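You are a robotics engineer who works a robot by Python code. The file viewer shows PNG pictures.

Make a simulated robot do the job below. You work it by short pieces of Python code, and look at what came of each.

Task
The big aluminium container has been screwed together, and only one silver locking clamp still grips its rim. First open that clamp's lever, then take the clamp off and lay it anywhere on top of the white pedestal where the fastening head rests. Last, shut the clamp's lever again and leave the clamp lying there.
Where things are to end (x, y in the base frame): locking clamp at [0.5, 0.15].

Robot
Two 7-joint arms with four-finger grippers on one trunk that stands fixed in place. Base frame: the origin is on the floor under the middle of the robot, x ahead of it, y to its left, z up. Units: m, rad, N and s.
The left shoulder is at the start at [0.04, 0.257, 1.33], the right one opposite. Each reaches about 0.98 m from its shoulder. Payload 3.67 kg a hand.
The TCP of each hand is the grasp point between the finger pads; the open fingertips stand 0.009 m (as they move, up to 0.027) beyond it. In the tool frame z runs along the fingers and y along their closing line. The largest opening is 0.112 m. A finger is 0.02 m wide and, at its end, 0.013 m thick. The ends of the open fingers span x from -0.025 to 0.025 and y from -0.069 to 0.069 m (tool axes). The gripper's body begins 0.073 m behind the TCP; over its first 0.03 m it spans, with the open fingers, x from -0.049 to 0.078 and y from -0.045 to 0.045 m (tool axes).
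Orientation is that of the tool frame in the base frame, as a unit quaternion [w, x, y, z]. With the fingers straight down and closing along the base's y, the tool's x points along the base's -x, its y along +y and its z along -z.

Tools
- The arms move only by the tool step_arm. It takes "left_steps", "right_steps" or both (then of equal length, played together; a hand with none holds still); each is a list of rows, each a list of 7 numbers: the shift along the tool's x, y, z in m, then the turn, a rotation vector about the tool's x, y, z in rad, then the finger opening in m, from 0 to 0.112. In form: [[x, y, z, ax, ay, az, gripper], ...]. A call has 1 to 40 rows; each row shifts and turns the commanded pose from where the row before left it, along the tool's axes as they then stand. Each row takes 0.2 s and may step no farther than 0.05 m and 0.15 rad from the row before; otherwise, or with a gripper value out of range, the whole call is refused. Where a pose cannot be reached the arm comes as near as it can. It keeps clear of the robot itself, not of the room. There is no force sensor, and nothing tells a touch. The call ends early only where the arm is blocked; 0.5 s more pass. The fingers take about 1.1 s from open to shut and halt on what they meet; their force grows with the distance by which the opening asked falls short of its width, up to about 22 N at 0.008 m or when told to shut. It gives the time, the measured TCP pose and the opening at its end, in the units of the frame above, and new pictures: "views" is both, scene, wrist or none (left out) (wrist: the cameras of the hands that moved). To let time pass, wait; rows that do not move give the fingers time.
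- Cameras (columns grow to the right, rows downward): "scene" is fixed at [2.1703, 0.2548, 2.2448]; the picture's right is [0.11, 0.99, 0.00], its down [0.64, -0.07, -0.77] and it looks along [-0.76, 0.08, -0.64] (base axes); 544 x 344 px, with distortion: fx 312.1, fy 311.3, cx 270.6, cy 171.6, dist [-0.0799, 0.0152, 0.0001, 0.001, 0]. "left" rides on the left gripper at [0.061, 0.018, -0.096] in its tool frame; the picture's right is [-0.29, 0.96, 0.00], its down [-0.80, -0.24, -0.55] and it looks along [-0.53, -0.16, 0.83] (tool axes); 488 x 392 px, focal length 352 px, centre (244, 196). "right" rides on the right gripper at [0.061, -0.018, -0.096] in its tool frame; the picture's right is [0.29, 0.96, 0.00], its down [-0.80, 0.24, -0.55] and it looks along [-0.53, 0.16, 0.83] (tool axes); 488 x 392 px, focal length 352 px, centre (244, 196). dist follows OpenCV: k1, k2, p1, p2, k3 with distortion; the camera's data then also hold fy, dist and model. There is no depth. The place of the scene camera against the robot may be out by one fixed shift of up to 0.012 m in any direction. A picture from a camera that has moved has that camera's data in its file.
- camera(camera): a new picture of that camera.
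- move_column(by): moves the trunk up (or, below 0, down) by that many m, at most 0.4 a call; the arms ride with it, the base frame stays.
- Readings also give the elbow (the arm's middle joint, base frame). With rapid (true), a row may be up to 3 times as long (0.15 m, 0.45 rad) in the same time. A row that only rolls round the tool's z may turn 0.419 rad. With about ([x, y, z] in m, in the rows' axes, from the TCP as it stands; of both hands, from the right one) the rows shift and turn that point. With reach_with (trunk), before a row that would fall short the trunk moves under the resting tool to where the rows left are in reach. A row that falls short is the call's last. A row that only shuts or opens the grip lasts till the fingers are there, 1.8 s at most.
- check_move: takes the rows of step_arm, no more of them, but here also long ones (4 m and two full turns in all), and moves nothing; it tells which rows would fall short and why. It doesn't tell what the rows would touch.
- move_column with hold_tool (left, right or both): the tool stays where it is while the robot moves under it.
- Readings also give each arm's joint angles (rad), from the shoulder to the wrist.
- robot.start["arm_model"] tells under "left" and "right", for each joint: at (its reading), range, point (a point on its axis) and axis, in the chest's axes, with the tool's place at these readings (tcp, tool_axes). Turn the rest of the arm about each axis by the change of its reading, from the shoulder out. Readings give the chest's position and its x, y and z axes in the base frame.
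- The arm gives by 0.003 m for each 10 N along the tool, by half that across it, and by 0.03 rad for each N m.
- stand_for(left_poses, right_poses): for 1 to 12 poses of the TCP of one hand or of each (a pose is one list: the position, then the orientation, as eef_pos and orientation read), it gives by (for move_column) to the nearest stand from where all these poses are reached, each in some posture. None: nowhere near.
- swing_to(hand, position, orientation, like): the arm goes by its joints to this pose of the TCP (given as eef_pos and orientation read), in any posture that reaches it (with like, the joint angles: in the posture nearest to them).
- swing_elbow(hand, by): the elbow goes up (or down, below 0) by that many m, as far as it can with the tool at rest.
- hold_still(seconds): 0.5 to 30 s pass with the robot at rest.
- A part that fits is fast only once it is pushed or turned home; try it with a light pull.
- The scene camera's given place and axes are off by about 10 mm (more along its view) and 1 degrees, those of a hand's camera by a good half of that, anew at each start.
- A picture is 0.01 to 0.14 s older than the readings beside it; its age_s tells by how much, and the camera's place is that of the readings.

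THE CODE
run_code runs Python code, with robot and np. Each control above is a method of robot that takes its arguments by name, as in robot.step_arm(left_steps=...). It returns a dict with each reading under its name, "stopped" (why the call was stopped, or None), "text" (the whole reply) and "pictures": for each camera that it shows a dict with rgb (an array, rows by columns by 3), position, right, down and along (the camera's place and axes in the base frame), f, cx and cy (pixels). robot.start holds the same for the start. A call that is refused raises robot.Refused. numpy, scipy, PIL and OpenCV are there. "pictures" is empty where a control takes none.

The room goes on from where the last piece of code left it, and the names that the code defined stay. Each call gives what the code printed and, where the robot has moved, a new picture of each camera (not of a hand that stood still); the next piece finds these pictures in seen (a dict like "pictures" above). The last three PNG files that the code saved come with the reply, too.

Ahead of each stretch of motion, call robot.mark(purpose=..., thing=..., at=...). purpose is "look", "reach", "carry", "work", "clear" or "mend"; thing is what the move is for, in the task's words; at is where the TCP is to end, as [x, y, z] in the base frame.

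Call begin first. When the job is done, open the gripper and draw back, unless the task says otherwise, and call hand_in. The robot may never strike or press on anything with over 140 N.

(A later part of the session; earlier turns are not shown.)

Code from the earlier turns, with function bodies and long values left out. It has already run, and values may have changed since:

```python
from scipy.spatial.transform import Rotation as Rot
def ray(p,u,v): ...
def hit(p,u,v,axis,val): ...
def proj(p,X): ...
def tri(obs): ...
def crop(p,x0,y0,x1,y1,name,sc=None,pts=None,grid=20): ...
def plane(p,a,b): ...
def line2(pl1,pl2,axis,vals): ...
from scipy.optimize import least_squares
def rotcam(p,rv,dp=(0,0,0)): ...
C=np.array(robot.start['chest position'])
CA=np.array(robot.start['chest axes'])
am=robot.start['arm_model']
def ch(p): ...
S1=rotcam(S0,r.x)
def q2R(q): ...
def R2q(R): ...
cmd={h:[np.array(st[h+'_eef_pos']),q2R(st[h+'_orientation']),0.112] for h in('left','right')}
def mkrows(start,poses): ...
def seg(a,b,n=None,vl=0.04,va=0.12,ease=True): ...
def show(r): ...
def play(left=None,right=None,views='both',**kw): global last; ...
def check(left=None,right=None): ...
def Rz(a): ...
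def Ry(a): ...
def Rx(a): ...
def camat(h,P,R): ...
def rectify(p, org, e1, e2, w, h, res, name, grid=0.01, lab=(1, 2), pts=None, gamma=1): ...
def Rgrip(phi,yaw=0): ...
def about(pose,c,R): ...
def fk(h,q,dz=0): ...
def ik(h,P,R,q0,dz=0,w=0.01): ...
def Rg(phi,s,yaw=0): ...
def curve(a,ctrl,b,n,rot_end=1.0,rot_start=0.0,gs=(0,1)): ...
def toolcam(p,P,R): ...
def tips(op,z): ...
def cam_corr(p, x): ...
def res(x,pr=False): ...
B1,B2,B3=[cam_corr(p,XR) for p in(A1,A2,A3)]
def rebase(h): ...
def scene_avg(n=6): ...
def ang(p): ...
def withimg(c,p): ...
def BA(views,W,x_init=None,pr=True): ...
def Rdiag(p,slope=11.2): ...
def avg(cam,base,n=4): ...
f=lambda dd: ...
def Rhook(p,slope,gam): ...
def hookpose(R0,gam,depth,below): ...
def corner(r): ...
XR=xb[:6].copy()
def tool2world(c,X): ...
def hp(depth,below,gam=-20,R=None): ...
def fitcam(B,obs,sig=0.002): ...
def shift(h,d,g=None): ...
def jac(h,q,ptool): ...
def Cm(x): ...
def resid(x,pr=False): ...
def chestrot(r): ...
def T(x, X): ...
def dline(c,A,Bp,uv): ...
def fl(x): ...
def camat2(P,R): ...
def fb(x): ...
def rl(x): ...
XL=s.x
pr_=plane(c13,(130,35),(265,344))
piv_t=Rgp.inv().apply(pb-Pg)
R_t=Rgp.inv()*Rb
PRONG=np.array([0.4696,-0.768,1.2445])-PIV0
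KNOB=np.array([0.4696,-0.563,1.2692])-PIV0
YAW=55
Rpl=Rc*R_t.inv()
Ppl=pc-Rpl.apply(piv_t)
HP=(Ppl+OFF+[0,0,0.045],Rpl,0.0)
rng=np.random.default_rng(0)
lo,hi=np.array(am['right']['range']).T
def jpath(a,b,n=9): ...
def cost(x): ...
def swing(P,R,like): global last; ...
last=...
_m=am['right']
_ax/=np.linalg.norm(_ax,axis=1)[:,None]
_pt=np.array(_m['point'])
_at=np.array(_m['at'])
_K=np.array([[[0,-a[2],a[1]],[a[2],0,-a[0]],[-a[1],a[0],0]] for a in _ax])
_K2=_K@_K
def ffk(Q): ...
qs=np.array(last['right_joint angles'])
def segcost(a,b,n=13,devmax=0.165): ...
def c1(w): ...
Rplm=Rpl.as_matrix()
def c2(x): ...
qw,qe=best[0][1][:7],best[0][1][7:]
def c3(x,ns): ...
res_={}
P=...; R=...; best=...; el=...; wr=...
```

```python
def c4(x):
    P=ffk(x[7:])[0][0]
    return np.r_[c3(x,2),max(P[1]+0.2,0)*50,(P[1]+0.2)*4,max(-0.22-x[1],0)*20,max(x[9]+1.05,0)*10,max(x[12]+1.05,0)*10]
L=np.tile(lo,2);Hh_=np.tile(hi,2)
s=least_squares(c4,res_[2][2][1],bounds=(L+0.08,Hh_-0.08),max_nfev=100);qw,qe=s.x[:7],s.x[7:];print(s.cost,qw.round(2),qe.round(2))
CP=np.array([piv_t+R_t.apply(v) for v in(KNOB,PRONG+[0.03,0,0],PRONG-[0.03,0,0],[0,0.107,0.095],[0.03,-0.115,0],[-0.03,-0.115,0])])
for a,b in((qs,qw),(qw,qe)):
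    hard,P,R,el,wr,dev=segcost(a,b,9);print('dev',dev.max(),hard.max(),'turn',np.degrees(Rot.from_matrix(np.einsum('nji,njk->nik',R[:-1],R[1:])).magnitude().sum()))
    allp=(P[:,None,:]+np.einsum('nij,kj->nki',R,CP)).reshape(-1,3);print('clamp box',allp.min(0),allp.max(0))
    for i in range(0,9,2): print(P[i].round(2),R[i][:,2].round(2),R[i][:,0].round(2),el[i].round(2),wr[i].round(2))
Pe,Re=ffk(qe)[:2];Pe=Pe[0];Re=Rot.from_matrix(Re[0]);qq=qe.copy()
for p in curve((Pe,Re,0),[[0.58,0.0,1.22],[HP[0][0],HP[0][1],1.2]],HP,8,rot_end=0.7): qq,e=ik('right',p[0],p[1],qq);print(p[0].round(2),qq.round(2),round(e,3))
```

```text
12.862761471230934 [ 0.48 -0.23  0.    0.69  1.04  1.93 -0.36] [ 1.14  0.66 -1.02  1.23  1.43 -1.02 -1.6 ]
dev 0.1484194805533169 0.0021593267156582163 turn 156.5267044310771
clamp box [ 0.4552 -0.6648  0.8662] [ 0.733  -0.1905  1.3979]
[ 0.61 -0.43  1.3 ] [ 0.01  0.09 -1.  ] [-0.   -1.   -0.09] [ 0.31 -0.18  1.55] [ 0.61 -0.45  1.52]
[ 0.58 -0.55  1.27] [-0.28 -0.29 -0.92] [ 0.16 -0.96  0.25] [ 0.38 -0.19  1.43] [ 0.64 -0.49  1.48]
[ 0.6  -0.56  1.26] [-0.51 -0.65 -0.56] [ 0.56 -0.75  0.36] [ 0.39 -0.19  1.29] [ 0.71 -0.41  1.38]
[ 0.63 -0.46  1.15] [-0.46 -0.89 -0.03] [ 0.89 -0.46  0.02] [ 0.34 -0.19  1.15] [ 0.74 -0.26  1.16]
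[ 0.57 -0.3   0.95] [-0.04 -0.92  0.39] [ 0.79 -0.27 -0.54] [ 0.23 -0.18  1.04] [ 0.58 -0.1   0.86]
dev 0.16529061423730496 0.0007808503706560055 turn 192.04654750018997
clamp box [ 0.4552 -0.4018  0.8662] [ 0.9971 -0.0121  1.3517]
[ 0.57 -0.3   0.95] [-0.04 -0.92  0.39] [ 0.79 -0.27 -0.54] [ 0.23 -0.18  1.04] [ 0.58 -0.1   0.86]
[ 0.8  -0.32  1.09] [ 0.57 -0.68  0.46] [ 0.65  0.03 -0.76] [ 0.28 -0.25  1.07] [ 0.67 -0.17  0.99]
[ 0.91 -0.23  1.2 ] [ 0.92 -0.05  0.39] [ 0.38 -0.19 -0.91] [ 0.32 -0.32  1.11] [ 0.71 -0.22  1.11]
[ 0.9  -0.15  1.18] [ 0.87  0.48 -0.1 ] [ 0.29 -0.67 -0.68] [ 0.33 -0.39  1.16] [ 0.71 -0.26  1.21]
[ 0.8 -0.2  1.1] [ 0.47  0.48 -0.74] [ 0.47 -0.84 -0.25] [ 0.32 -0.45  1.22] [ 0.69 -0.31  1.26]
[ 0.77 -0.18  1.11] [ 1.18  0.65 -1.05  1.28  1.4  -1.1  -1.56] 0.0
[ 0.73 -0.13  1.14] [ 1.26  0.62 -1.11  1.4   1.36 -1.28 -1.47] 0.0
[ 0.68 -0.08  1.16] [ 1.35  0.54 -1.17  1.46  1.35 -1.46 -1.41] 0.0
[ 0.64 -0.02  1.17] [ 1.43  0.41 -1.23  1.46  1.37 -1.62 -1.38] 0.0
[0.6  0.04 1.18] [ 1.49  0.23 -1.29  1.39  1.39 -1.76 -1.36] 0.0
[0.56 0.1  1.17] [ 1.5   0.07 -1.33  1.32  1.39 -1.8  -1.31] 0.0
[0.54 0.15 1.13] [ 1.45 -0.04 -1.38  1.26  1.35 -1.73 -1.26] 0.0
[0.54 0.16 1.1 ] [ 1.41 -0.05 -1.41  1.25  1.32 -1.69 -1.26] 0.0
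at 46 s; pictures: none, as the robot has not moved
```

```python
def poseq(q): P,R=ffk(q)[:2];return P[0],Rot.from_matrix(R[0])
robot.mark(purpose='carry',thing='locking clamp',at=Ppl.tolist())
try:
    r=swing(*poseq(qw),qw)
    if np.abs(np.array(r['right_joint angles'])-qw).max()<0.25 and 0.015<r['right_opening']<0.02:
        r=swing(*poseq(qe),qe)
except robot.Refused as ex: print('refused',ex)
```

```text
refused it found no way there; nothing moved
at 46 s; pictures: scene
```

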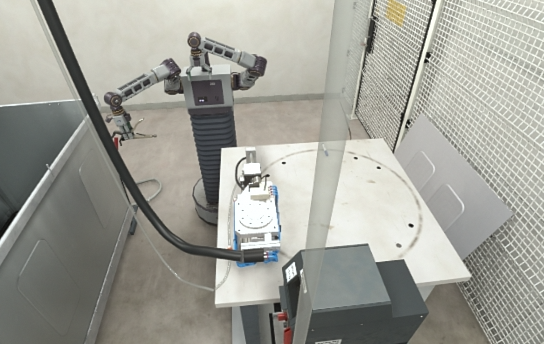

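```python
def c5(x,ns,dm):
    Q=[qs]+[x[7*i:7*i+7] for i in range(ns)];out=[]
    for a,b in zip(Q[:-1],Q[1:]):
        hard,P,R,el,wr,dev=segcost(a,b,devmax=dm)
        dR=Rot.from_matrix(np.einsum('nji,njk->nik',R[:-1],R[1:])).as_rotvec();k=np.sqrt(ns/2)
        out+=[hard*200,np.diff(P,axis=0).ravel()*8*k,(b-a)*0.3*k,dR.ravel()*3*k,np.maximum(R[:,2,2]-0.1,0)*1.0,[max(-0.08-b[1],0)*30,max(abs(b[5])-1.6,0)*30,max(0.5-b[3],0)*30]]
    e=Q[-1]
    out+=[(P[-1]-HP[0])*2,Rot.from_matrix(Rplm.T@R[-1]).as_rotvec()*1.5,[max(e[2]+0.9,0)*10,max(e[5]+0.9,0)*10,max(1.08-P[-1,2],0)*50,max(P[-1,1]+0.17,0)*50]]
    return np.concatenate(out)
res5={}
for ns,dm in((2,0.15),(3,0.11)):
    best=[]
    for cst,x00 in res_[ns][:8]:
        L=np.tile(lo,ns);Hh_=np.tile(hi,ns)
        s=least_squares(c5,np.clip(x00,L+0.1,Hh_-0.1),bounds=(L+0.08,Hh_-0.08),max_nfev=80,args=(ns,dm));best.append((s.cost,s.x))
    best.sort(key=lambda t:t[0]);res5[ns]=best
    for cst,x in best[:3]: print(round(cst,2),x.round(2).tolist())
    Q=[qs]+list(best[0][1].reshape(-1,7))
    for a,b in zip(Q[:-1],Q[1:]):
        hard,P,R,el,wr,dev=segcost(a,b,9);print('dev',dev.max().round(3),hard.max().round(3),'turn',np.degrees(Rot.from_matrix(np.einsum('nji,njk->nik',R[:-1],R[1:])).magnitude().sum()).round())
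        allp=(P[:,None,:]+np.einsum('nij,kj->nki',R,CP)).reshape(-1,3);print('clamp box',allp.min(0),allp.max(0))
        for i in range(0,9,4): print(P[i].round(2),R[i][:,2].round(2),R[i][:,0].round(2),el[i].round(2),wr[i].round(2))
```

```text
13.32 [0.89, -0.1, 0.32, 0.5, 1.6, 1.6, -0.55, 0.94, 0.88, -0.88, 0.8, 2.56, -0.89, -2.51]
13.32 [0.89, -0.1, 0.32, 0.5, 1.6, 1.6, -0.55, 0.94, 0.88, -0.88, 0.8, 2.56, -0.89, -2.51]
13.32 [0.89, -0.1, 0.32, 0.5, 1.6, 1.6, -0.55, 0.94, 0.88, -0.88, 0.8, 2.56, -0.89, -2.51]
dev 0.151 0.0 turn 148.0
clamp box [ 0.57   -0.6663  0.861 ] [ 0.8325 -0.2775  1.3979]
[ 0.61 -0.43  1.3 ] [ 0.01  0.09 -1.  ] [-0.   -1.   -0.09] [ 0.31 -0.18  1.55] [ 0.61 -0.45  1.52]
[ 0.68 -0.57  1.27] [-0.13 -0.54 -0.84] [ 0.64 -0.69  0.34] [ 0.4  -0.22  1.35] [ 0.71 -0.45  1.46]
[ 0.69 -0.46  0.95] [-0.16 -0.93 -0.32] [ 0.74  0.1  -0.67] [ 0.34 -0.23  1.13] [ 0.72 -0.25  1.02]
dev 0.148 0.002 turn 186.0
clamp box [ 0.5706 -0.6587  0.861 ] [ 0.9799 -0.3362  1.2616]
[ 0.69 -0.46  0.95] [-0.16 -0.93 -0.32] [ 0.74  0.1  -0.67] [ 0.34 -0.23  1.13] [ 0.72 -0.25  1.02]
[ 0.91 -0.56  1.1 ] [ 0.87 -0.48 -0.04] [-0.    0.09 -1.  ] [ 0.33 -0.38  1.15] [ 0.72 -0.45  1.11]
[ 0.8  -0.47  1.08] [ 0.73  0.64 -0.23] [ 0.43 -0.69 -0.58] [ 0.25 -0.51  1.2 ] [ 0.64 -0.61  1.13]
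10.85 [1.45, -0.08, 1.84, 0.55, 0.72, 0.4, 0.03, 0.85, 0.18, 0.76, 0.5, 1.45, -1.08, -0.98, 1.26, 0.35, -0.89, 0.57, 1.67, -1.46, -1.67]
10.87 [1.45, -0.08, 1.8, 0.5, 0.66, 0.52, 0.05, 0.83, 0.17, 0.7, 0.53, 1.5, -0.97, -1.03, 1.25, 0.36, -0.89, 0.63, 1.65, -1.36, -1.65]
10.88 [1.45, -0.08, 1.75, 0.5, 0.74, 0.51, 0.04, 0.82, 0.16, 0.66, 0.57, 1.53, -0.96, -0.99, 1.23, 0.37, -0.89, 0.68, 1.65, -1.35, -1.61]
dev 0.077 0.0 turn 109.0
clamp box [ 0.5783 -0.6497  0.9484] [ 0.9798 -0.2775  1.3979]
[ 0.61 -0.43  1.3 ] [ 0.01  0.09 -1.  ] [-0.   -1.   -0.09] [ 0.31 -0.18  1.55] [ 0.61 -0.45  1.52]
[ 0.76 -0.56  1.2 ] [ 0.23 -0.49 -0.84] [ 0.5  -0.68  0.54] [ 0.38 -0.22  1.42] [ 0.71 -0.45  1.39]
[ 0.89 -0.53  1.06] [ 0.62 -0.58 -0.52] [0.75 0.24 0.62] [ 0.39 -0.26  1.28] [ 0.76 -0.41  1.18]
dev 0.046 0.0 turn 118.0
clamp box [ 0.7484 -0.7106  0.9351] [ 0.9982 -0.3268  1.1568]
[ 0.89 -0.53  1.06] [ 0.62 -0.58 -0.52] [0.75 0.24 0.62] [ 0.39 -0.26  1.28] [ 0.76 -0.41  1.18]
[ 0.92 -0.55  1.08] [ 0.96 -0.29 -0.02] [0.29 0.94 0.18] [ 0.37 -0.31  1.19] [ 0.71 -0.49  1.09]
[ 0.85 -0.42  1.02] [0.88 0.44 0.16] [-0.3   0.79 -0.53] [ 0.32 -0.34  1.12] [ 0.65 -0.52  0.98]
dev 0.083 0.0 turn 117.0
clamp box [ 0.7597 -0.5547  0.9351] [ 0.9483 -0.0455  1.2716]
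[ 0.85 -0.42  1.02] [0.88 0.44 0.16] [-0.3   0.79 -0.53] [ 0.32 -0.34  1.12] [ 0.65 -0.52  0.98]
[ 0.85 -0.24  1.13] [ 0.48  0.86 -0.17] [-0.22 -0.07 -0.97] [ 0.36 -0.35  1.19] [ 0.75 -0.43  1.17]
[ 0.79 -0.19  1.08] [ 0.07  0.68 -0.73] [ 0.2  -0.73 -0.65] [ 0.37 -0.35  1.24] [ 0.78 -0.34  1.24]
at 46 s; pictures: none, as the robot has not moved
```

```python
def devt(a,b,n=21):
    t=np.linspace(0,1,n);P=ffk(a+np.outer(t,b-a))[0];return np.linalg.norm(P-(P[0]+np.outer(t,P[-1]-P[0])),axis=1)
print('refused one',devt(qs,qw).max())
def c6(x,ns,dm):
    Q=[qs]+[x[7*i:7*i+7] for i in range(ns)];out=[c5(x,ns,dm)]
    for a,b in zip(Q[:-1],Q[1:]):
        P=ffk(a+np.outer(np.linspace(0,1,9),b-a))[0]
        out+=[np.maximum(devt(a,b,9)-0.16,0)*200,np.maximum(-0.54-P[:,1],0)*200,[max(-0.46-P[-1,1],0)*100]]
    return np.concatenate(out)
res6={}
for ns,dm,seeds in((2,0.15,[b[1] for b in res_[2][:8]]),(3,0.13,[b[1] for b in res_[3][:6]])):
    best=[]
    for x00 in seeds:
        L=np.tile(lo,ns);Hh_=np.tile(hi,ns)
        s=least_squares(c6,np.clip(x00,L+0.1,Hh_-0.1),bounds=(L+0.08,Hh_-0.08),max_nfev=80,args=(ns,dm));best.append((s.cost,s.x))
    best.sort(key=lambda t:t[0]);res6[ns]=best
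    for cst,x in best[:4]: print(round(cst,2),x.round(2).tolist())
    Q=[qs]+list(best[0][1].reshape(-1,7))
    for a,b in zip(Q[:-1],Q[1:]):
        hard,P,R,el,wr,dev=segcost(a,b,9);print('dev',dev.max().round(3),devt(a,b).max().round(3),hard.max().round(3),'turn',np.degrees(Rot.from_matrix(np.einsum('nji,njk->nik',R[:-1],R[1:])).magnitude().sum()).round())
        allp=(P[:,None,:]+np.einsum('nij,kj->nki',R,CP)).reshape(-1,3);print('clamp box',allp.min(0),allp.max(0))
        for i in range(0,9,4): print(P[i].round(2),R[i][:,2].round(2),R[i][:,0].round(2),el[i].round(2),wr[i].round(2))
```

```text
refused one 0.2339370917492266
17.33 [1.06, -0.12, 2.49, 0.48, -1.52, 1.6, -0.16, 0.88, 0.38, -0.84, 0.55, -1.68, -0.89, 0.51]
17.33 [1.06, -0.12, 2.49, 0.48, -1.52, 1.6, -0.16, 0.88, 0.38, -0.84, 0.55, -1.68, -0.89, 0.51]
17.33 [1.06, -0.12, 2.49, 0.48, -1.52, 1.6, -0.16, 0.88, 0.38, -0.84, 0.55, -1.68, -0.89, 0.51]
20.66 [0.99, -0.14, 0.62, 0.48, 1.5, 1.61, -0.76, 0.91, 0.61, -0.67, 0.5, 2.78, -0.84, -2.92]
dev 0.104 0.104 0.0 turn 183.0
clamp box [ 0.4484 -0.6232  0.8496] [ 0.7619 -0.2775  1.3979]
[ 0.61 -0.43  1.3 ] [ 0.01  0.09 -1.  ] [-0.   -1.   -0.09] [ 0.31 -0.18  1.55] [ 0.61 -0.45  1.52]
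[ 0.6  -0.54  1.12] [-0.57 -0.79 -0.25] [ 0.82 -0.54 -0.18] [ 0.39 -0.21  1.35] [ 0.72 -0.36  1.18]
[ 0.68 -0.46  0.95] [ 0.33 -0.81  0.49] [ 0.51 -0.28 -0.81] [ 0.34 -0.23  1.13] [ 0.61 -0.28  0.84]
dev 0.101 0.161 0.001 turn 169.0
clamp box [ 0.5919 -0.6414  0.8496] [ 1.0291 -0.3306  1.1846]
[ 0.68 -0.46  0.95] [ 0.33 -0.81  0.49] [ 0.51 -0.28 -0.81] [ 0.34 -0.23  1.13] [ 0.61 -0.28  0.84]
[ 0.91 -0.54  1.05] [ 0.98 -0.2   0.01] [-0.13 -0.7  -0.7 ] [ 0.34 -0.33  1.15] [ 0.69 -0.49  1.05]
[ 0.87 -0.45  1.07] [ 0.83 -0.38  0.41] [-0.54 -0.74  0.41] [ 0.32 -0.36  1.13] [ 0.69 -0.37  0.98]
11.0 [1.29, -0.08, 2.01, 0.53, 0.9, -0.23, -0.07, 0.88, 0.1, 0.83, 0.5, 1.22, -1.32, -0.79, 1.29, 0.29, -0.89, 0.53, 1.6, -1.6, -1.6]
11.0 [1.29, -0.08, 2.01, 0.53, 0.9, -0.23, -0.07, 0.88, 0.1, 0.83, 0.5, 1.22, -1.32, -0.79, 1.29, 0.29, -0.89, 0.53, 1.6, -1.6, -1.6]
11.0 [1.29, -0.08, 2.01, 0.53, 0.9, -0.22, -0.07, 0.88, 0.1, 0.83, 0.5, 1.23, -1.31, -0.8, 1.29, 0.29, -0.89, 0.53, 1.6, -1.6, -1.6]
11.01 [1.33, -0.08, 2.01, 0.51, 0.8, 0.01, -0.02, 0.84, 0.12, 0.83, 0.5, 1.3, -1.26, -0.83, 1.28, 0.3, -0.89, 0.54, 1.64, -1.6, -1.6]
dev 0.101 0.11 0.0 turn 119.0
clamp box [ 0.5783 -0.6204  0.8449] [ 0.9994 -0.2775  1.3979]
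[ 0.61 -0.43  1.3 ] [ 0.01  0.09 -1.  ] [-0.   -1.   -0.09] [ 0.31 -0.18  1.55] [ 0.61 -0.45  1.52]
[ 0.82 -0.54  1.15] [ 0.45 -0.48 -0.75] [ 0.47 -0.59  0.66] [ 0.39 -0.22  1.39] [ 0.72 -0.43  1.32]
[ 0.92 -0.46  0.99] [ 0.91 -0.34 -0.26] [0.37 0.32 0.87] [ 0.38 -0.26  1.22] [ 0.72 -0.39  1.04]
dev 0.072 0.096 0.0 turn 114.0
clamp box [ 0.7456 -0.6092  0.8449] [ 0.9994 -0.2306  1.1282]
[ 0.92 -0.46  0.99] [ 0.91 -0.34 -0.26] [0.37 0.32 0.87] [ 0.38 -0.26  1.22] [ 0.72 -0.39  1.04]
[ 0.91 -0.46  1.06] [0.98 0.03 0.17] [-0.08  0.95  0.3 ] [ 0.36 -0.29  1.17] [ 0.69 -0.46  1.02]
[ 0.83 -0.32  1.02] [0.7  0.7  0.14] [-0.59  0.68 -0.43] [ 0.33 -0.32  1.12] [ 0.67 -0.47  0.99]
dev 0.068 0.096 0.0 turn 113.0
clamp box [ 0.7388 -0.4607  0.9438] [ 0.95   -0.0219  1.2648]
[ 0.83 -0.32  1.02] [0.7  0.7  0.14] [-0.59  0.68 -0.43] [ 0.33 -0.32  1.12] [ 0.67 -0.47  0.99]
[ 0.82 -0.18  1.12] [ 0.27  0.93 -0.27] [-0.36 -0.16 -0.92] [ 0.37 -0.32  1.2 ] [ 0.76 -0.39  1.18]
[ 0.77 -0.17  1.08] [-0.07  0.62 -0.78] [ 0.15 -0.77 -0.62] [ 0.38 -0.33  1.25] [ 0.78 -0.31  1.25]
at 46 s; pictures: none, as the robot has not moved
```

```python
W1,W2,W3=res6[3][0][1].reshape(-1,7)
for a,b in((qs,W2),(W1,W3)):
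    hard,P,R,el,wr,dev=segcost(a,b,9);print(dev.max(),devt(a,b).max(),P.min(0),P.max(0))
for f_ in(0.3,0.5):
    m=W1+(W2-W1)*f_
    for a,b in((qs,m),(m,W3)):
        hard,P,R,el,wr,dev=segcost(a,b,9);print(f_,dev.max().round(3),devt(a,b).max().round(3),P.min(0),P.max(0))
Pe,Re=poseq(W3);qq=W3.copy()
for p in curve((Pe,Re,0),[[0.58,-0.05,1.18],[HP[0][0],HP[0][1],1.2]],HP,8,rot_end=0.7): qq,e=ik('right',p[0],p[1],qq);print(p[0].round(2),qq.round(2),round(e,3))
print('clear hose',line2(plane(B2,(354,357),(371,292)),plane(S1,(130,207),(74,100)),2,[0.9,1.1,1.3]))
```

```text
0.357636286682467 0.4069447010476755 [ 0.6081 -0.7078  1.0181] [ 0.924  -0.3173  1.3671]
0.34272964116485355 0.34458080145606235 [ 0.7658 -0.4981  0.9864] [ 0.9581 -0.1501  1.362 ]
0.3 0.168 0.176 [ 0.6081 -0.6155  1.0406] [ 0.9221 -0.4291  1.3008]
0.3 0.256 0.259 [ 0.7658 -0.4815  1.0406] [ 0.9455 -0.151   1.3002]
0.5 0.231 0.234 [ 0.6081 -0.655   1.0612] [ 0.9254 -0.4291  1.3008]
0.5 0.2 0.206 [ 0.7658 -0.4555  1.0612] [ 0.9277 -0.1521  1.2522]
[ 0.74 -0.15  1.09] [ 1.26  0.34 -0.92  0.72  1.58 -1.61 -1.54] 0.0
[ 0.7  -0.12  1.12] [ 1.24  0.42 -0.97  1.06  1.52 -1.66 -1.43] 0.0
[ 0.65 -0.07  1.14] [ 1.27  0.4  -1.04  1.26  1.46 -1.71 -1.37] 0.0
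[ 0.62 -0.02  1.16] [ 1.33  0.33 -1.11  1.37  1.39 -1.78 -1.34] 0.0
[0.58 0.04 1.16] [ 1.39  0.21 -1.2   1.4   1.33 -1.84 -1.35] 0.0
[0.56 0.1  1.16] [ 1.42  0.07 -1.25  1.35  1.3  -1.84 -1.31] 0.0
[0.54 0.15 1.12] [ 1.38 -0.05 -1.3   1.26  1.26 -1.79 -1.28] 0.0
[0.54 0.16 1.1 ] [ 1.35 -0.06 -1.33  1.25  1.23 -1.75 -1.28] 0.0
clear hose [[ 1.2337 -0.2144  0.9   ]
 [ 1.201  -0.2505  1.1   ]
 [ 1.1682 -0.2865  1.3   ]]
at 46 s; pictures: none, as the robot has not moved
```

```python
robot.mark(purpose='carry',thing='locking clamp',at=Ppl.tolist())
try:
    for w in(W1,W2,W3):
        r=robot.swing_to(hand='right',position=[float(x) for x in poseq(w)[0]],orientation=[float(x) for x in R2q(poseq(w)[1])],like=[float(x) for x in w])
        cmd['right']=[*poseq(w),0.0];last=r;show(r)
        if np.abs(np.array(r['right_joint angles'])-w).max()>0.4 or not 0.015<r['right_opening']<0.02 or r['stopped']: print('halt',r['text']);break
except robot.Refused as ex: print('refused',ex)
```

```text
left [ 0.3521 -0.0043  1.5074] [-0.001  0.001  1.     0.   ] open 0.112 err [-0.0005 -0.0005 -0.0005] [ 0.002 -0.     0.002]
   j [2.215, 0.351, -1.243, 1.618, -0.873, 2.011, -1.607] elbow [0.3066, 0.348, 1.5412]
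right [ 0.9221 -0.4608  0.9844] [0.237 0.793 0.035 0.56 ] open 0.0172 err [ 0.0028 -0.0006 -0.002 ] [ 0.001 -0.004 -0.004]
   j [1.262, -0.073, 1.906, 0.492, 1.014, -0.199, -0.079] elbow [0.373, -0.2654, 1.2126]
t 54.6 stopped None chest [0.0078, -0.0008, 1.3296]
left [ 0.352  -0.0038  1.5074] [-0.001  0.001  1.     0.   ] open 0.112 err [-0.0006  0.     -0.0005] [ 0.002 -0.     0.002]
   j [2.215, 0.351, -1.243, 1.618, -0.873, 2.011, -1.607] elbow [0.3066, 0.348, 1.5412]
right [ 0.8249 -0.3154  1.0187] [0.44  0.111 0.644 0.616] open 0.0172 err [-0.0012  0.0019  0.0006] [-0.    -0.002  0.001]
   j [1.299, 0.106, 2.424, 0.539, -0.363, -1.477, -1.117] elbow [0.3671, -0.3155, 1.2151]
t 59.8 stopped None chest [0.0075, -0.0006, 1.3296]
halt time_s: 59.8
left_eef_pos: [0.352, -0.0038, 1.5074]
left_orientation: [-0.001, 0.001, 1.0, 0.0]
left_opening: 0.112
left_joint angles: [2.215, 0.351, -1.243, 1.618, -0.873, 2.011, -1.607]
left_elbow: [0.3066, 0.348, 1.5412]
right_eef_pos: [0.8249, -0.3154, 1.0187]
right_orientation: [0.44, 0.111, 0.644, 0.616]
right_opening: 0.0172
right_joint angles: [1.299, 0.106, 2.424, 0.539, -0.363, -1.477, -1.117]
right_elbow: [0.3671, -0.3155, 1.2151]
trunk travel left (down, up): [-0.45, 0.064]
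chest position: [0.0075, -0.0006, 1.3296]
chest axes: [[1.0, 0.0, -0.0057], [0.0, 1.0, 0.0009], [0.0057, -0.0009, 1.0]]
at 60 s; pictures: scene, right
```

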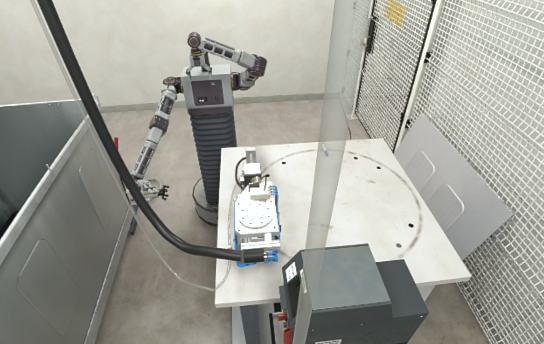

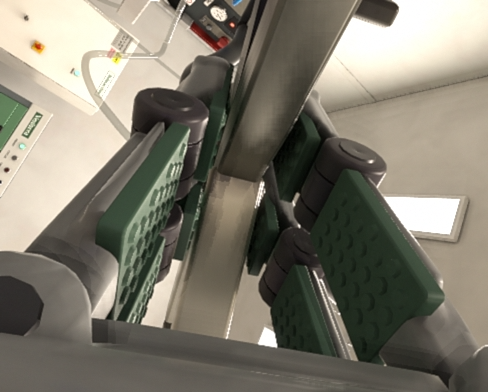

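```python
A23=seen['right']
def tohover(ctrl,n=22,**k):
    return curve(cmd['right'],ctrl,HP,n,**k)
for ctrl,k in (([[0.62,-0.2,1.15],[HP[0][0],HP[0][1]-0.05,1.22]],dict(rot_end=0.7)),([[0.85,-0.1,1.1],[0.55,-0.1,1.2],[HP[0][0],HP[0][1],1.2]],dict(rot_end=0.6)),([[0.80,-0.2,0.98],[0.55,-0.1,1.2],[HP[0][0],HP[0][1],1.2]],dict(rot_end=0.45))):
    c=check(right=tohover(ctrl,**k))
q=np.array(last['right_joint angles'])
for j3 in np.arange(2.4,-1.3,-0.4):
    f=lambda qq:np.r_[(ffk(qq)[0][0]-cmd['right'][0])*10,Rot.from_matrix(cmd['right'][1].as_matrix().T@ffk(qq)[1][0]).as_rotvec()*2,qq[2]-j3]
    q=least_squares(f,q).x;print(q.round(2),ffk(q)[2][0].round(3))
```

```text
every row is in reach
right hand would fall short: row 2, 3, 4, 5, 6, 7, 8, 10, 11, 12, 13, 14, 15, 16, 17, 18, 19, 20, 21, 22 (row 2: the arm is stretched; short by 0.017 m and 0.157 rad; another posture of the arm reaches the last pose; with reach_with the robot looks for a place from which the rows are in reach)
right hand would fall short: row 2, 3, 4, 5, 6, 7, 8, 9, 10, 11, 12, 13, 14, 15, 16, 17, 18, 19, 20, 21, 22 (row 2: the arm is stretched; short by 0.023 m and 0.244 rad; another posture of the arm reaches the last pose; with reach_with the robot looks for a place from which the rows are in reach)
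[ 1.27  0.12  2.4   0.5  -0.34 -1.46 -1.1 ] [ 0.37  -0.32   1.204]
[ 1.18  0.05  2.    0.5   0.06 -1.48 -1.01] [ 0.364 -0.305  1.184]
[ 1.08  0.03  1.6   0.5   0.46 -1.45 -0.91] [ 0.354 -0.299  1.161]
[ 0.97  0.05  1.2   0.5   0.85 -1.39 -0.84] [ 0.341 -0.303  1.14 ]
[ 0.88  0.1   0.8   0.5   1.25 -1.31 -0.79] [ 0.327 -0.317  1.123]
[ 0.81  0.2   0.4   0.5   1.66 -1.21 -0.78] [ 0.315 -0.338  1.115]
[ 0.79  0.3   0.    0.5   2.08 -1.12 -0.81] [ 0.307 -0.362  1.115]
[ 0.81  0.41 -0.4   0.5   2.51 -1.05 -0.88] [ 0.304 -0.385  1.125]
[ 0.88  0.49 -0.8   0.5   2.94 -1.01 -0.97] [ 0.307 -0.402  1.14 ]
[ 0.97  0.54 -1.2   0.5   3.35 -1.01 -1.07] [ 0.313 -0.413  1.159]
at 60 s; pictures: scene
```

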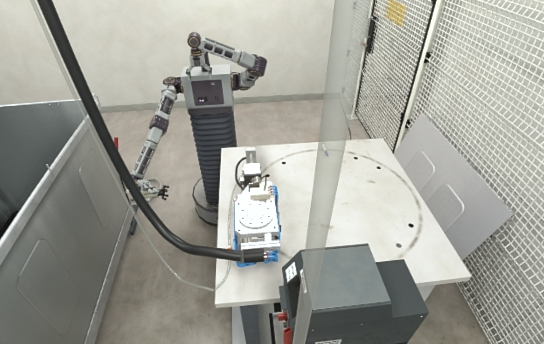

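```python
ps=tohover([[0.62,-0.2,1.15],[HP[0][0],HP[0][1]-0.05,1.22]],n=22,rot_end=0.7)
rows=np.array(mkrows(cmd['right'],ps));print(np.linalg.norm(rows[:,:3],axis=1).max(),np.linalg.norm(rows[:,3:6],axis=1).max())
q=np.array(last['right_joint angles'])
for p in ps:
    allp=p[0]+p[1].apply(CP);q,e=ik('right',p[0],p[1],q)
    print(p[0].round(2),p[1].apply([0,0,1]).round(2),'zmin %.3f ymax %.3f'%(allp[:,2].min(),allp[:,1].max()),q.round(2),round(e,2))
u=Rz(YAW).apply([0,-1,0])
press=[(Ppl,Rpl,0),(Ppl+[0,0,0.12],Rpl,0),(Ppl-0.08*u+[0,0,0.12],Rg(-25,1,YAW),0),(Ppl-0.11*u+[0,0,0.02],Rg(12,1,YAW),0)]
c=check(right=ps+press)
```

```text
0.030291696097099887 0.20874376406392608
[ 0.82 -0.31  1.02] [0.65 0.75 0.13] zmin 0.945 ymax -0.225 [ 1.26  0.14  2.39  0.43 -0.39 -1.48 -1.13] 0.0
[ 0.8  -0.3   1.04] [0.56 0.82 0.1 ] zmin 0.947 ymax -0.215 [ 1.31  0.11  2.33  0.52 -0.44 -1.6  -1.22] 0.0
[ 0.78 -0.28  1.05] [0.44 0.9  0.03] zmin 0.953 ymax -0.204 [ 1.36  0.06  2.24  0.61 -0.51 -1.73 -1.33] 0.0
[ 0.76 -0.27  1.06] [ 0.31  0.95 -0.05] zmin 0.961 ymax -0.194 [ 1.41 -0.    2.15  0.7  -0.57 -1.83 -1.46] 0.0
[ 0.74 -0.25  1.08] [ 0.2   0.97 -0.16] zmin 0.972 ymax -0.186 [ 1.45 -0.08  2.06  0.79 -0.64 -1.92 -1.59] 0.0
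[ 0.72 -0.23  1.09] [ 0.09  0.96 -0.27] zmin 0.985 ymax -0.150 [ 1.48 -0.17  1.96  0.88 -0.71 -2.   -1.73] 0.0
[ 0.7  -0.21  1.1 ] [-0.01  0.92 -0.39] zmin 1.002 ymax -0.106 [ 1.56 -0.26  1.99  0.98 -0.91 -2.01 -1.91] 0.0
[ 0.68 -0.18  1.11] [-0.09  0.86 -0.51] zmin 1.020 ymax -0.066 [ 1.62 -0.36  1.96  1.07 -1.04 -2.01 -2.07] 0.0
[ 0.67 -0.16  1.12] [-0.15  0.77 -0.62] zmin 1.038 ymax -0.030 [ 1.81 -0.4   2.2   1.15 -1.4  -1.86 -2.26] 0.0
[ 0.65 -0.14  1.13] [-0.18  0.66 -0.73] zmin 1.048 ymax 0.002 [ 2.02 -0.4   2.48  1.23 -1.73 -1.66 -2.37] 0.0
[ 0.63 -0.11  1.14] [-0.19  0.53 -0.83] zmin 1.058 ymax 0.028 [ 2.06 -0.4   2.57  1.18 -1.91 -1.62 -2.42] 0.2
[ 0.62 -0.08  1.15] [-0.17  0.4  -0.9 ] zmin 1.068 ymax 0.049 [ 2.02 -0.4   2.57  1.01 -2.02 -1.67 -2.42] 0.53
[ 0.61 -0.06  1.15] [-0.12  0.26 -0.96] zmin 1.079 ymax 0.065 [ 1.94 -0.4   2.57  0.76 -2.15 -1.75 -2.35] 0.82
[ 0.6  -0.03  1.16] [-0.06  0.12 -0.99] zmin 1.091 ymax 0.076 [ 1.73 -0.4   2.57  0.25 -2.39 -1.91 -2.12] 1.02
[ 0.58 -0.    1.16] [ 0.03 -0.01 -1.  ] zmin 1.104 ymax 0.083 [ 1.65 -0.4   2.57  0.03 -2.48 -1.97 -2.12] 1.07
[0.57 0.03 1.16] [ 0.04 -0.03 -1.  ] zmin 1.105 ymax 0.109 [ 1.65 -0.4   2.57  0.03 -2.41 -1.96 -2.11] 1.14
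[0.56 0.05 1.16] [ 0.04 -0.03 -1.  ] zmin 1.104 ymax 0.138 [ 1.64 -0.4   2.57  0.03 -2.34 -1.95 -2.1 ] 1.23
[0.56 0.08 1.15] [ 0.04 -0.03 -1.  ] zmin 1.098 ymax 0.167 [ 1.63 -0.4   2.57  0.03 -2.27 -1.93 -2.09] 1.33
[0.55 0.11 1.14] [ 0.04 -0.03 -1.  ] zmin 1.088 ymax 0.194 [ 1.61 -0.4   2.57  0.03 -2.21 -1.9  -2.09] 1.45
[0.54 0.14 1.13] [ 0.04 -0.03 -1.  ] zmin 1.071 ymax 0.219 [ 1.57 -0.4   2.57  0.03 -2.17 -1.85 -2.09] 1.56
[0.54 0.15 1.11] [ 0.04 -0.03 -1.  ] zmin 1.053 ymax 0.234 [ 1.54 -0.4   2.57  0.03 -2.15 -1.81 -2.1 ] 1.63
[0.54 0.16 1.1 ] [ 0.04 -0.03 -1.  ] zmin 1.040 ymax 0.240 [ 1.51 -0.4   2.57  0.03 -2.14 -1.79 -2.11] 1.65
every row is in reach
at 60 s; pictures: scene
```

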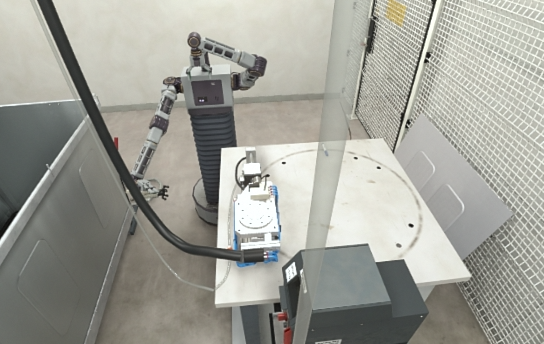

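```python
ps=tohover([[0.62,-0.2,1.15],[HP[0][0],HP[0][1]-0.05,1.22]],n=29,rot_end=0.75)
ps+=[ps[-1]]
rows=np.array(mkrows(cmd['right'],ps));print(np.linalg.norm(rows[:,:3],axis=1).max(),np.linalg.norm(rows[:,3:6],axis=1).max())
c=check(right=ps+press)
if 'every row is in reach' in c['text'] and np.linalg.norm(rows[:,3:6],axis=1).max()<0.15:
    robot.mark(purpose='carry',thing='locking clamp',at=Ppl.tolist())
    r=play(right=ps);r24=r;print(r['text'])
    A24=r['pictures']['right'];L24=robot.camera(camera='left')['pictures']['left']
    crop(A24,0,0,488,392,'r.png',3);crop(L24,188,0,488,240,'l.png',4)
```

```text
0.022582146873694295 0.14523505523962854
every row is in reach
left [ 0.3532 -0.0019  1.5059] [-0.001  0.001  1.    -0.001] open 0.112 err [ 0.0006  0.0019 -0.002 ] [ 0.004 -0.     0.002]
   j [2.215, 0.349, -1.244, 1.614, -0.874, 2.012, -1.609] elbow [0.3057, 0.3503, 1.5407]
right [0.5423 0.1571 1.0951] [ 0.007  0.952 -0.304  0.024] open 0.0172 err [ 0.0004  0.0005 -0.0004] [0.001 0.002 0.003]
   j [1.401, -0.04, -1.389, 1.279, 1.299, -1.712, -1.243] elbow [0.3865, -0.2104, 1.2734]
t 70.9 stopped None chest [0.0068, 0.001, 1.3285]
time_s: 70.9
left_eef_pos: [0.3532, -0.0019, 1.5059]
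left_orientation: [-0.001, 0.001, 1.0, -0.001]
left_opening: 0.112
left_joint angles: [2.215, 0.349, -1.244, 1.614, -0.874, 2.012, -1.609]
left_elbow: [0.3057, 0.3503, 1.5407]
right_eef_pos: [0.5423, 0.1571, 1.0951]
right_orientation: [0.007, 0.952, -0.304, 0.024]
right_opening: 0.0172
right_joint angles: [1.401, -0.04, -1.389, 1.279, 1.299, -1.712, -1.243]
right_elbow: [0.3865, -0.2104, 1.2734]
right joints allow a turn about the tool's z of: [4.363, -1.745]
trunk travel left (down, up): [-0.45, 0.064]
chest position: [0.0068, 0.001, 1.3285]
chest axes: [[1.0, 0.0, -0.0052], [0.0, 1.0, -0.0008], [0.0052, 0.0008, 1.0]]
at 71 s; pictures: scene, right, r.png, l.png
```

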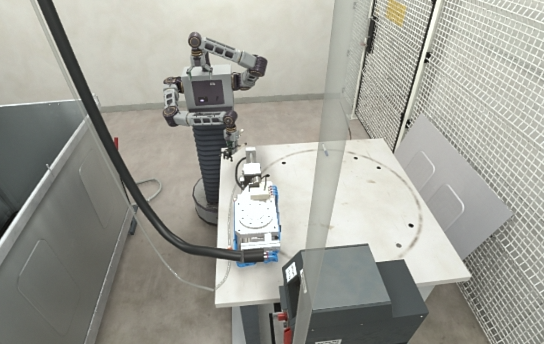

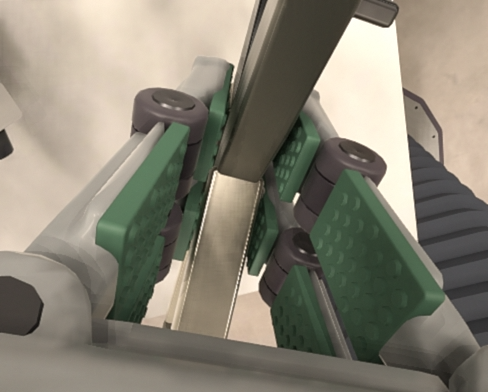

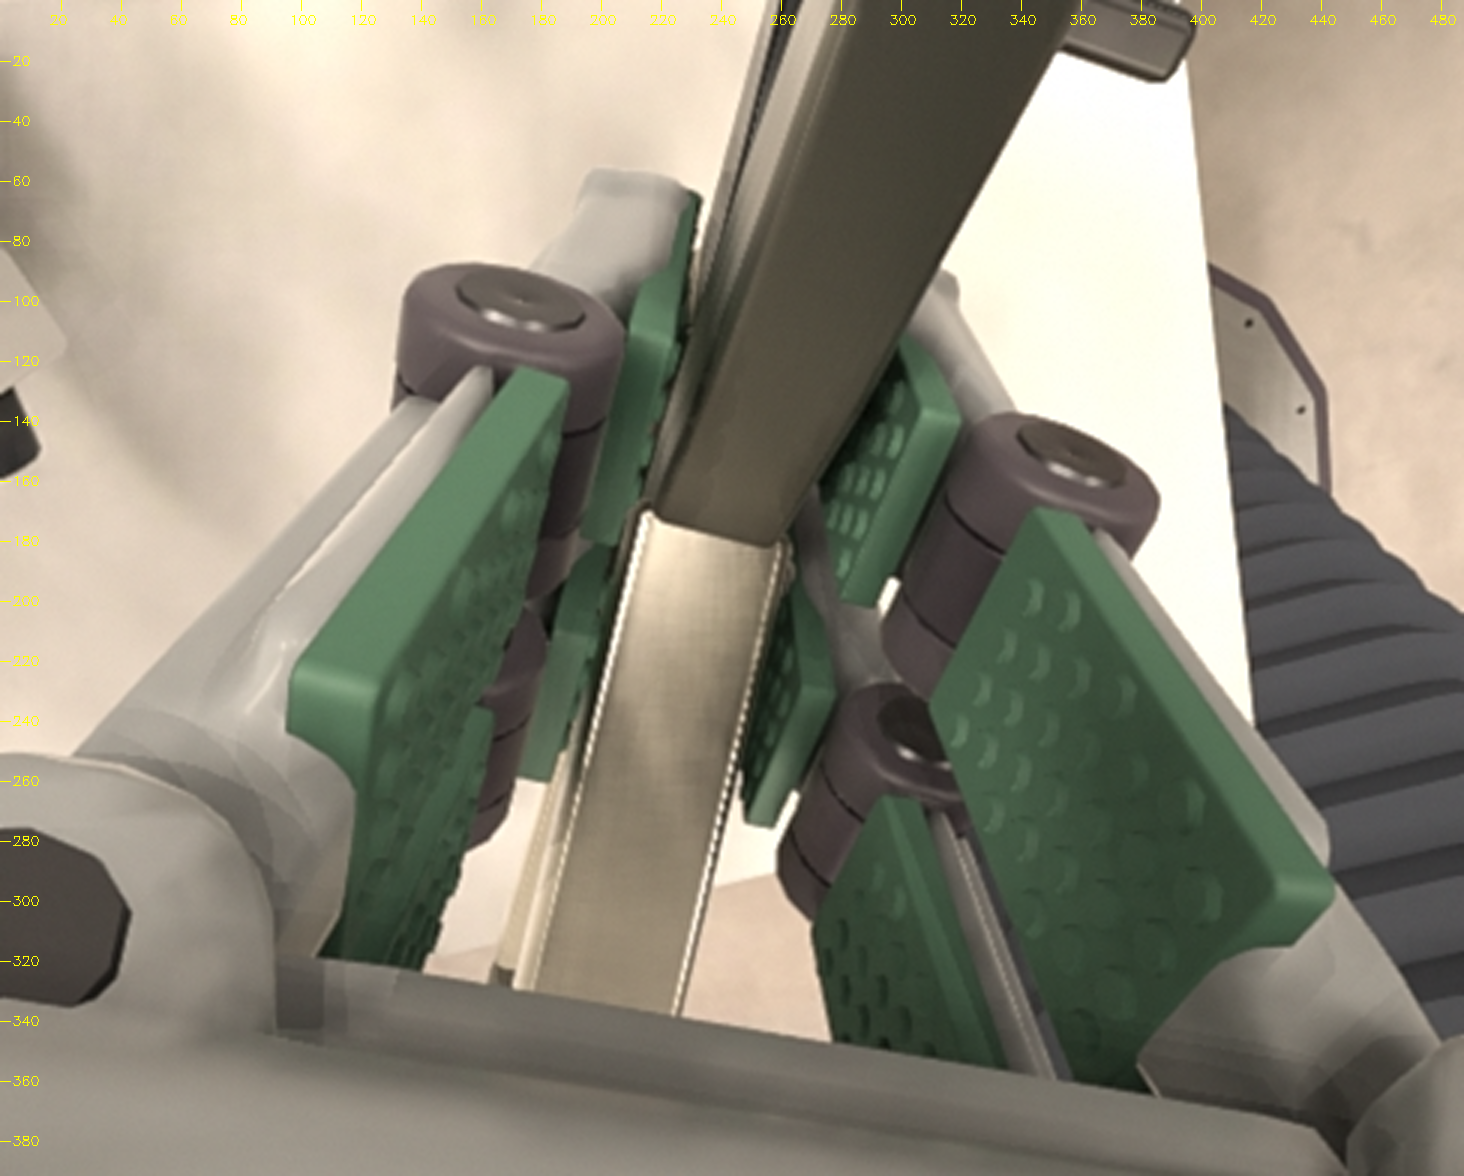

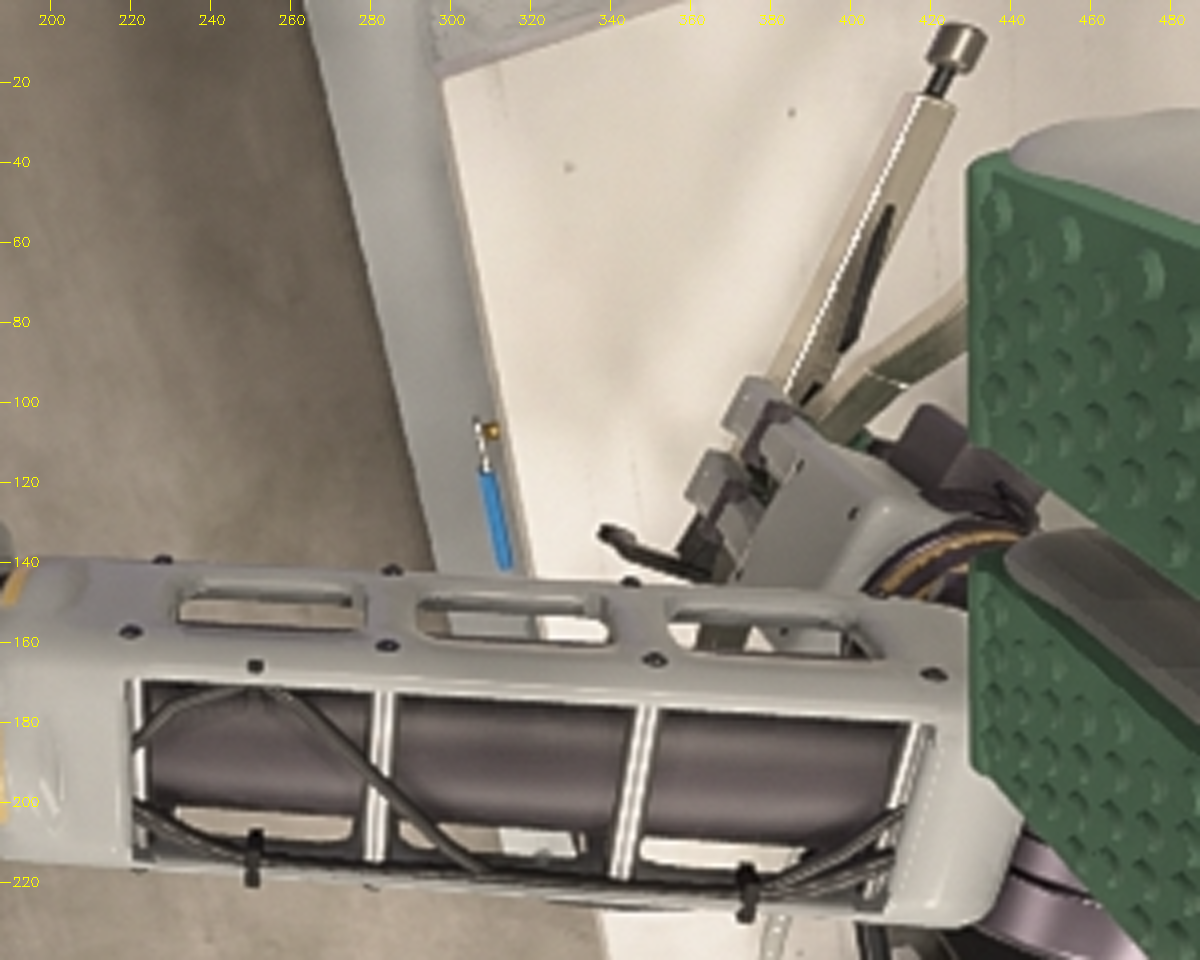

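```python
B24=cam_corr(A24,XR);L24c=cam_corr(L24,XL)
pr2=plane(B24,(395,22),(418,238))
print(line2(pr2,pr_,0,[0.45,0.55]),line2(pr2,plane(L24c,(298.3,19.5),(320.5,143)),0,[0.45,0.55]))
print('front edge',line2(plane(B24,(147,319),(258,291)),plane(L24c,(298,19),(356,0.5)),1,[0.15,0.25]))
print('nose',hit(B24,22,114,2,1.06),hit(B24,13,150,2,1.05))
Pn=np.array(r24['right_eef_pos']);Rn=q2R(r24['right_orientation']);Rcl=Rn*R_t;pv=Pn+Rn.apply(piv_t)
kk=[pv+Rcl.apply(v) for v in(KNOB+[0,0,0.0078],PRONG+[-0.028,0,0.005],PRONG+[0.028,0,0.005])]
print(kk,proj(L24c,kk))
```

```text
[[0.45   0.0695 0.9948]
 [0.55   0.07   0.995 ]] [[0.45   0.0721 1.0021]
 [0.55   0.0711 0.9982]]
front edge [[0.3915 0.15   0.9988]
 [0.392  0.25   0.9989]]
nose [0.5784 0.2342 1.06  ] [0.5649 0.2551 1.05  ]
[array([0.4227, 0.2415, 1.0475]), array([0.5756, 0.0994, 1.0452]), array([0.6079, 0.1452, 1.0452])] [[425.9786   9.1909]
 [339.335  133.6515]
 [368.6277 143.2662]]
at 71 s; pictures: none, as the robot has not moved
```

```python
ps=[shift('right',[0,0,-z]) for z in(0.008,0.02,0.031,0.038,0.042,0.045,0.045)]
r=play(right=ps);r25=r;print(chestrot(r24)*1e3,chestrot(r)*1e3)
A25=r['pictures']['right'];L25=robot.camera(camera='left')['pictures']['left']
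crop(A25,0,0,488,392,'r.png',3);crop(L25,290,0,450,170,'l.png',6)
```

```text
left [ 0.3507 -0.0019  1.5083] [-0.001  0.001  1.    -0.001] open 0.112 err [-0.0019  0.0019  0.0004] [ 0.004 -0.     0.002]
   j [2.215, 0.349, -1.244, 1.614, -0.874, 2.012, -1.609] elbow [0.3057, 0.3503, 1.5407]
right [0.5431 0.1558 1.0542] [ 0.005  0.953 -0.303  0.021] open 0.0172 err [ 0.0012 -0.0008  0.0037] [ 0.003 -0.005  0.001]
   j [1.346, -0.035, -1.421, 1.269, 1.262, -1.658, -1.251] elbow [0.3843, -0.2116, 1.2569]
t 72.5 stopped None chest [0.0063, 0.0011, 1.3286]
[-0.8  5.2 -0. ] [-0.8  4.7 -0. ]
at 72 s; pictures: scene, right, r.png, l.png
```

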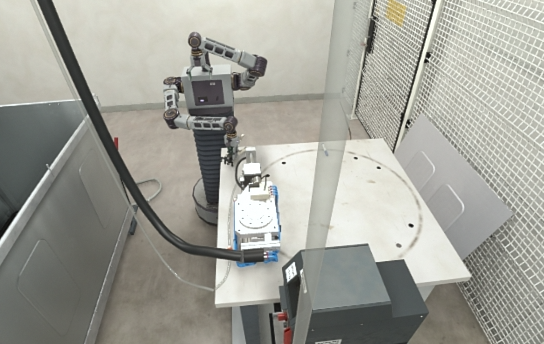

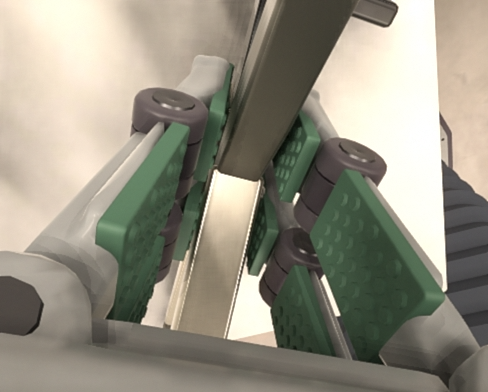

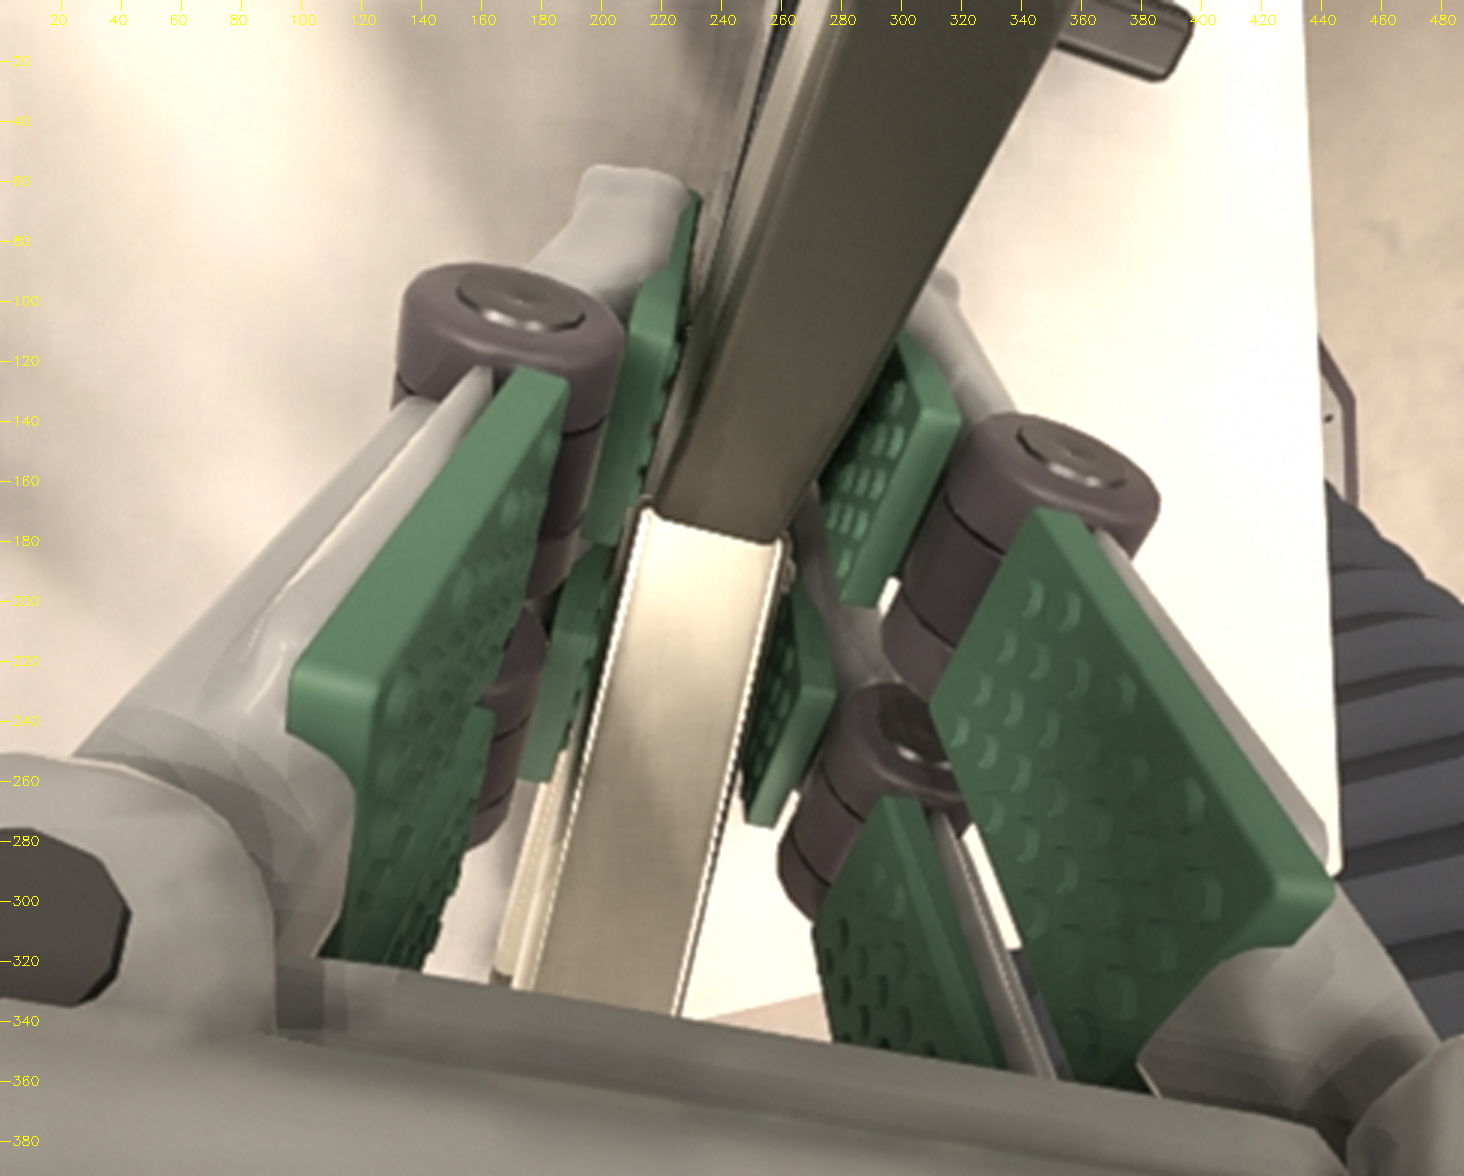

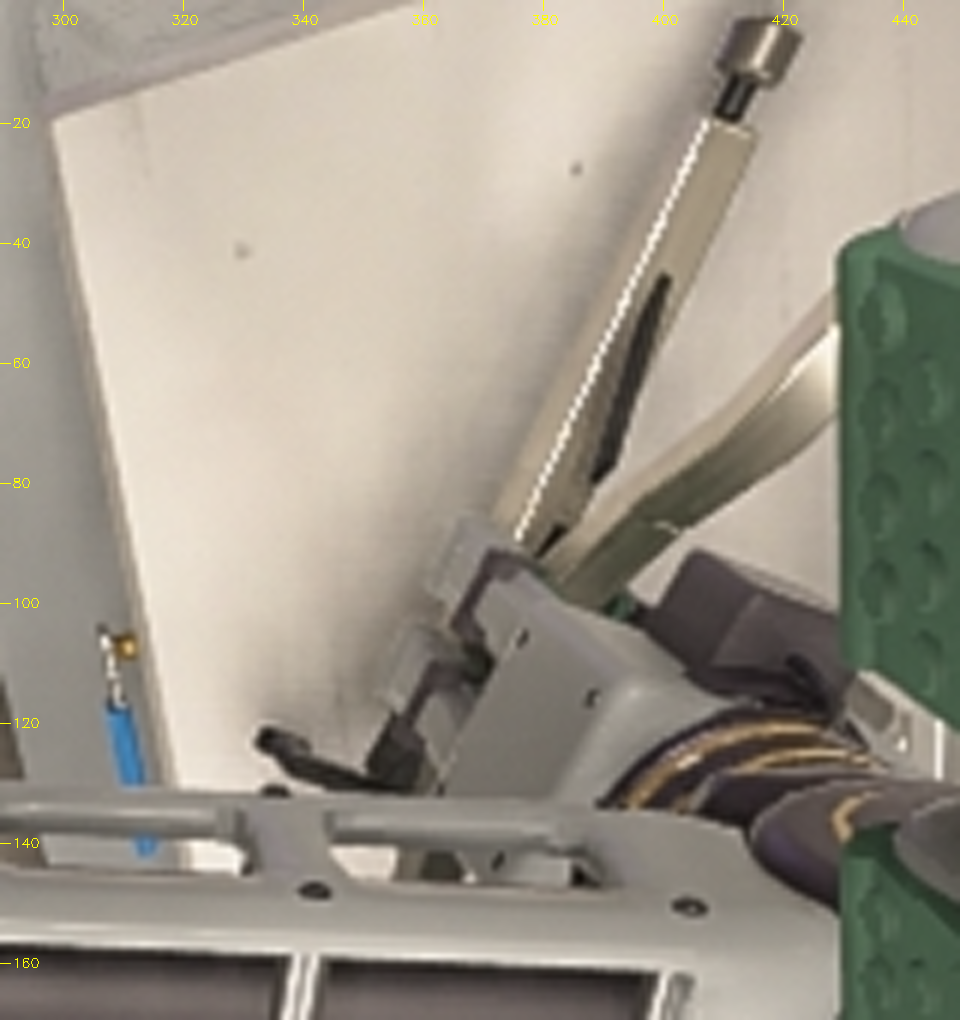

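```python
robot.mark(purpose='clear',thing='locking clamp',at=(cmd['right'][0]+[0,0,0.003]).tolist())
p1=shift('right',[0,0,0.003]);p2=(p1[0],p1[1],0.042)
r=play(right=[p1,p2,p2]);r26=r
A26=r['pictures']['right'];L26=robot.camera(camera='left')['pictures']['left']
crop(A26,0,0,488,392,'r.png',3);crop(L26,290,0,450,170,'l.png',6)
```

```text
left [ 0.3508 -0.002   1.5083] [-0.001  0.001  1.    -0.001] open 0.112 err [-0.0018  0.0018  0.0004] [ 0.004 -0.     0.002]
   j [2.213, 0.349, -1.244, 1.613, -0.874, 2.012, -1.611] elbow [0.3057, 0.3503, 1.5407]
right [0.5416 0.1563 1.0544] [ 0.008  0.952 -0.304  0.023] open 0.0421 err [-0.0003 -0.0003  0.0009] [-0.002  0.001  0.003]
   j [1.347, -0.04, -1.424, 1.265, 1.26, -1.663, -1.248] elbow [0.3784, -0.2131, 1.2556]
t 73.3 stopped None chest [0.0058, 0.0007, 1.3273]
at 73 s; pictures: scene, right, r.png, l.png
```

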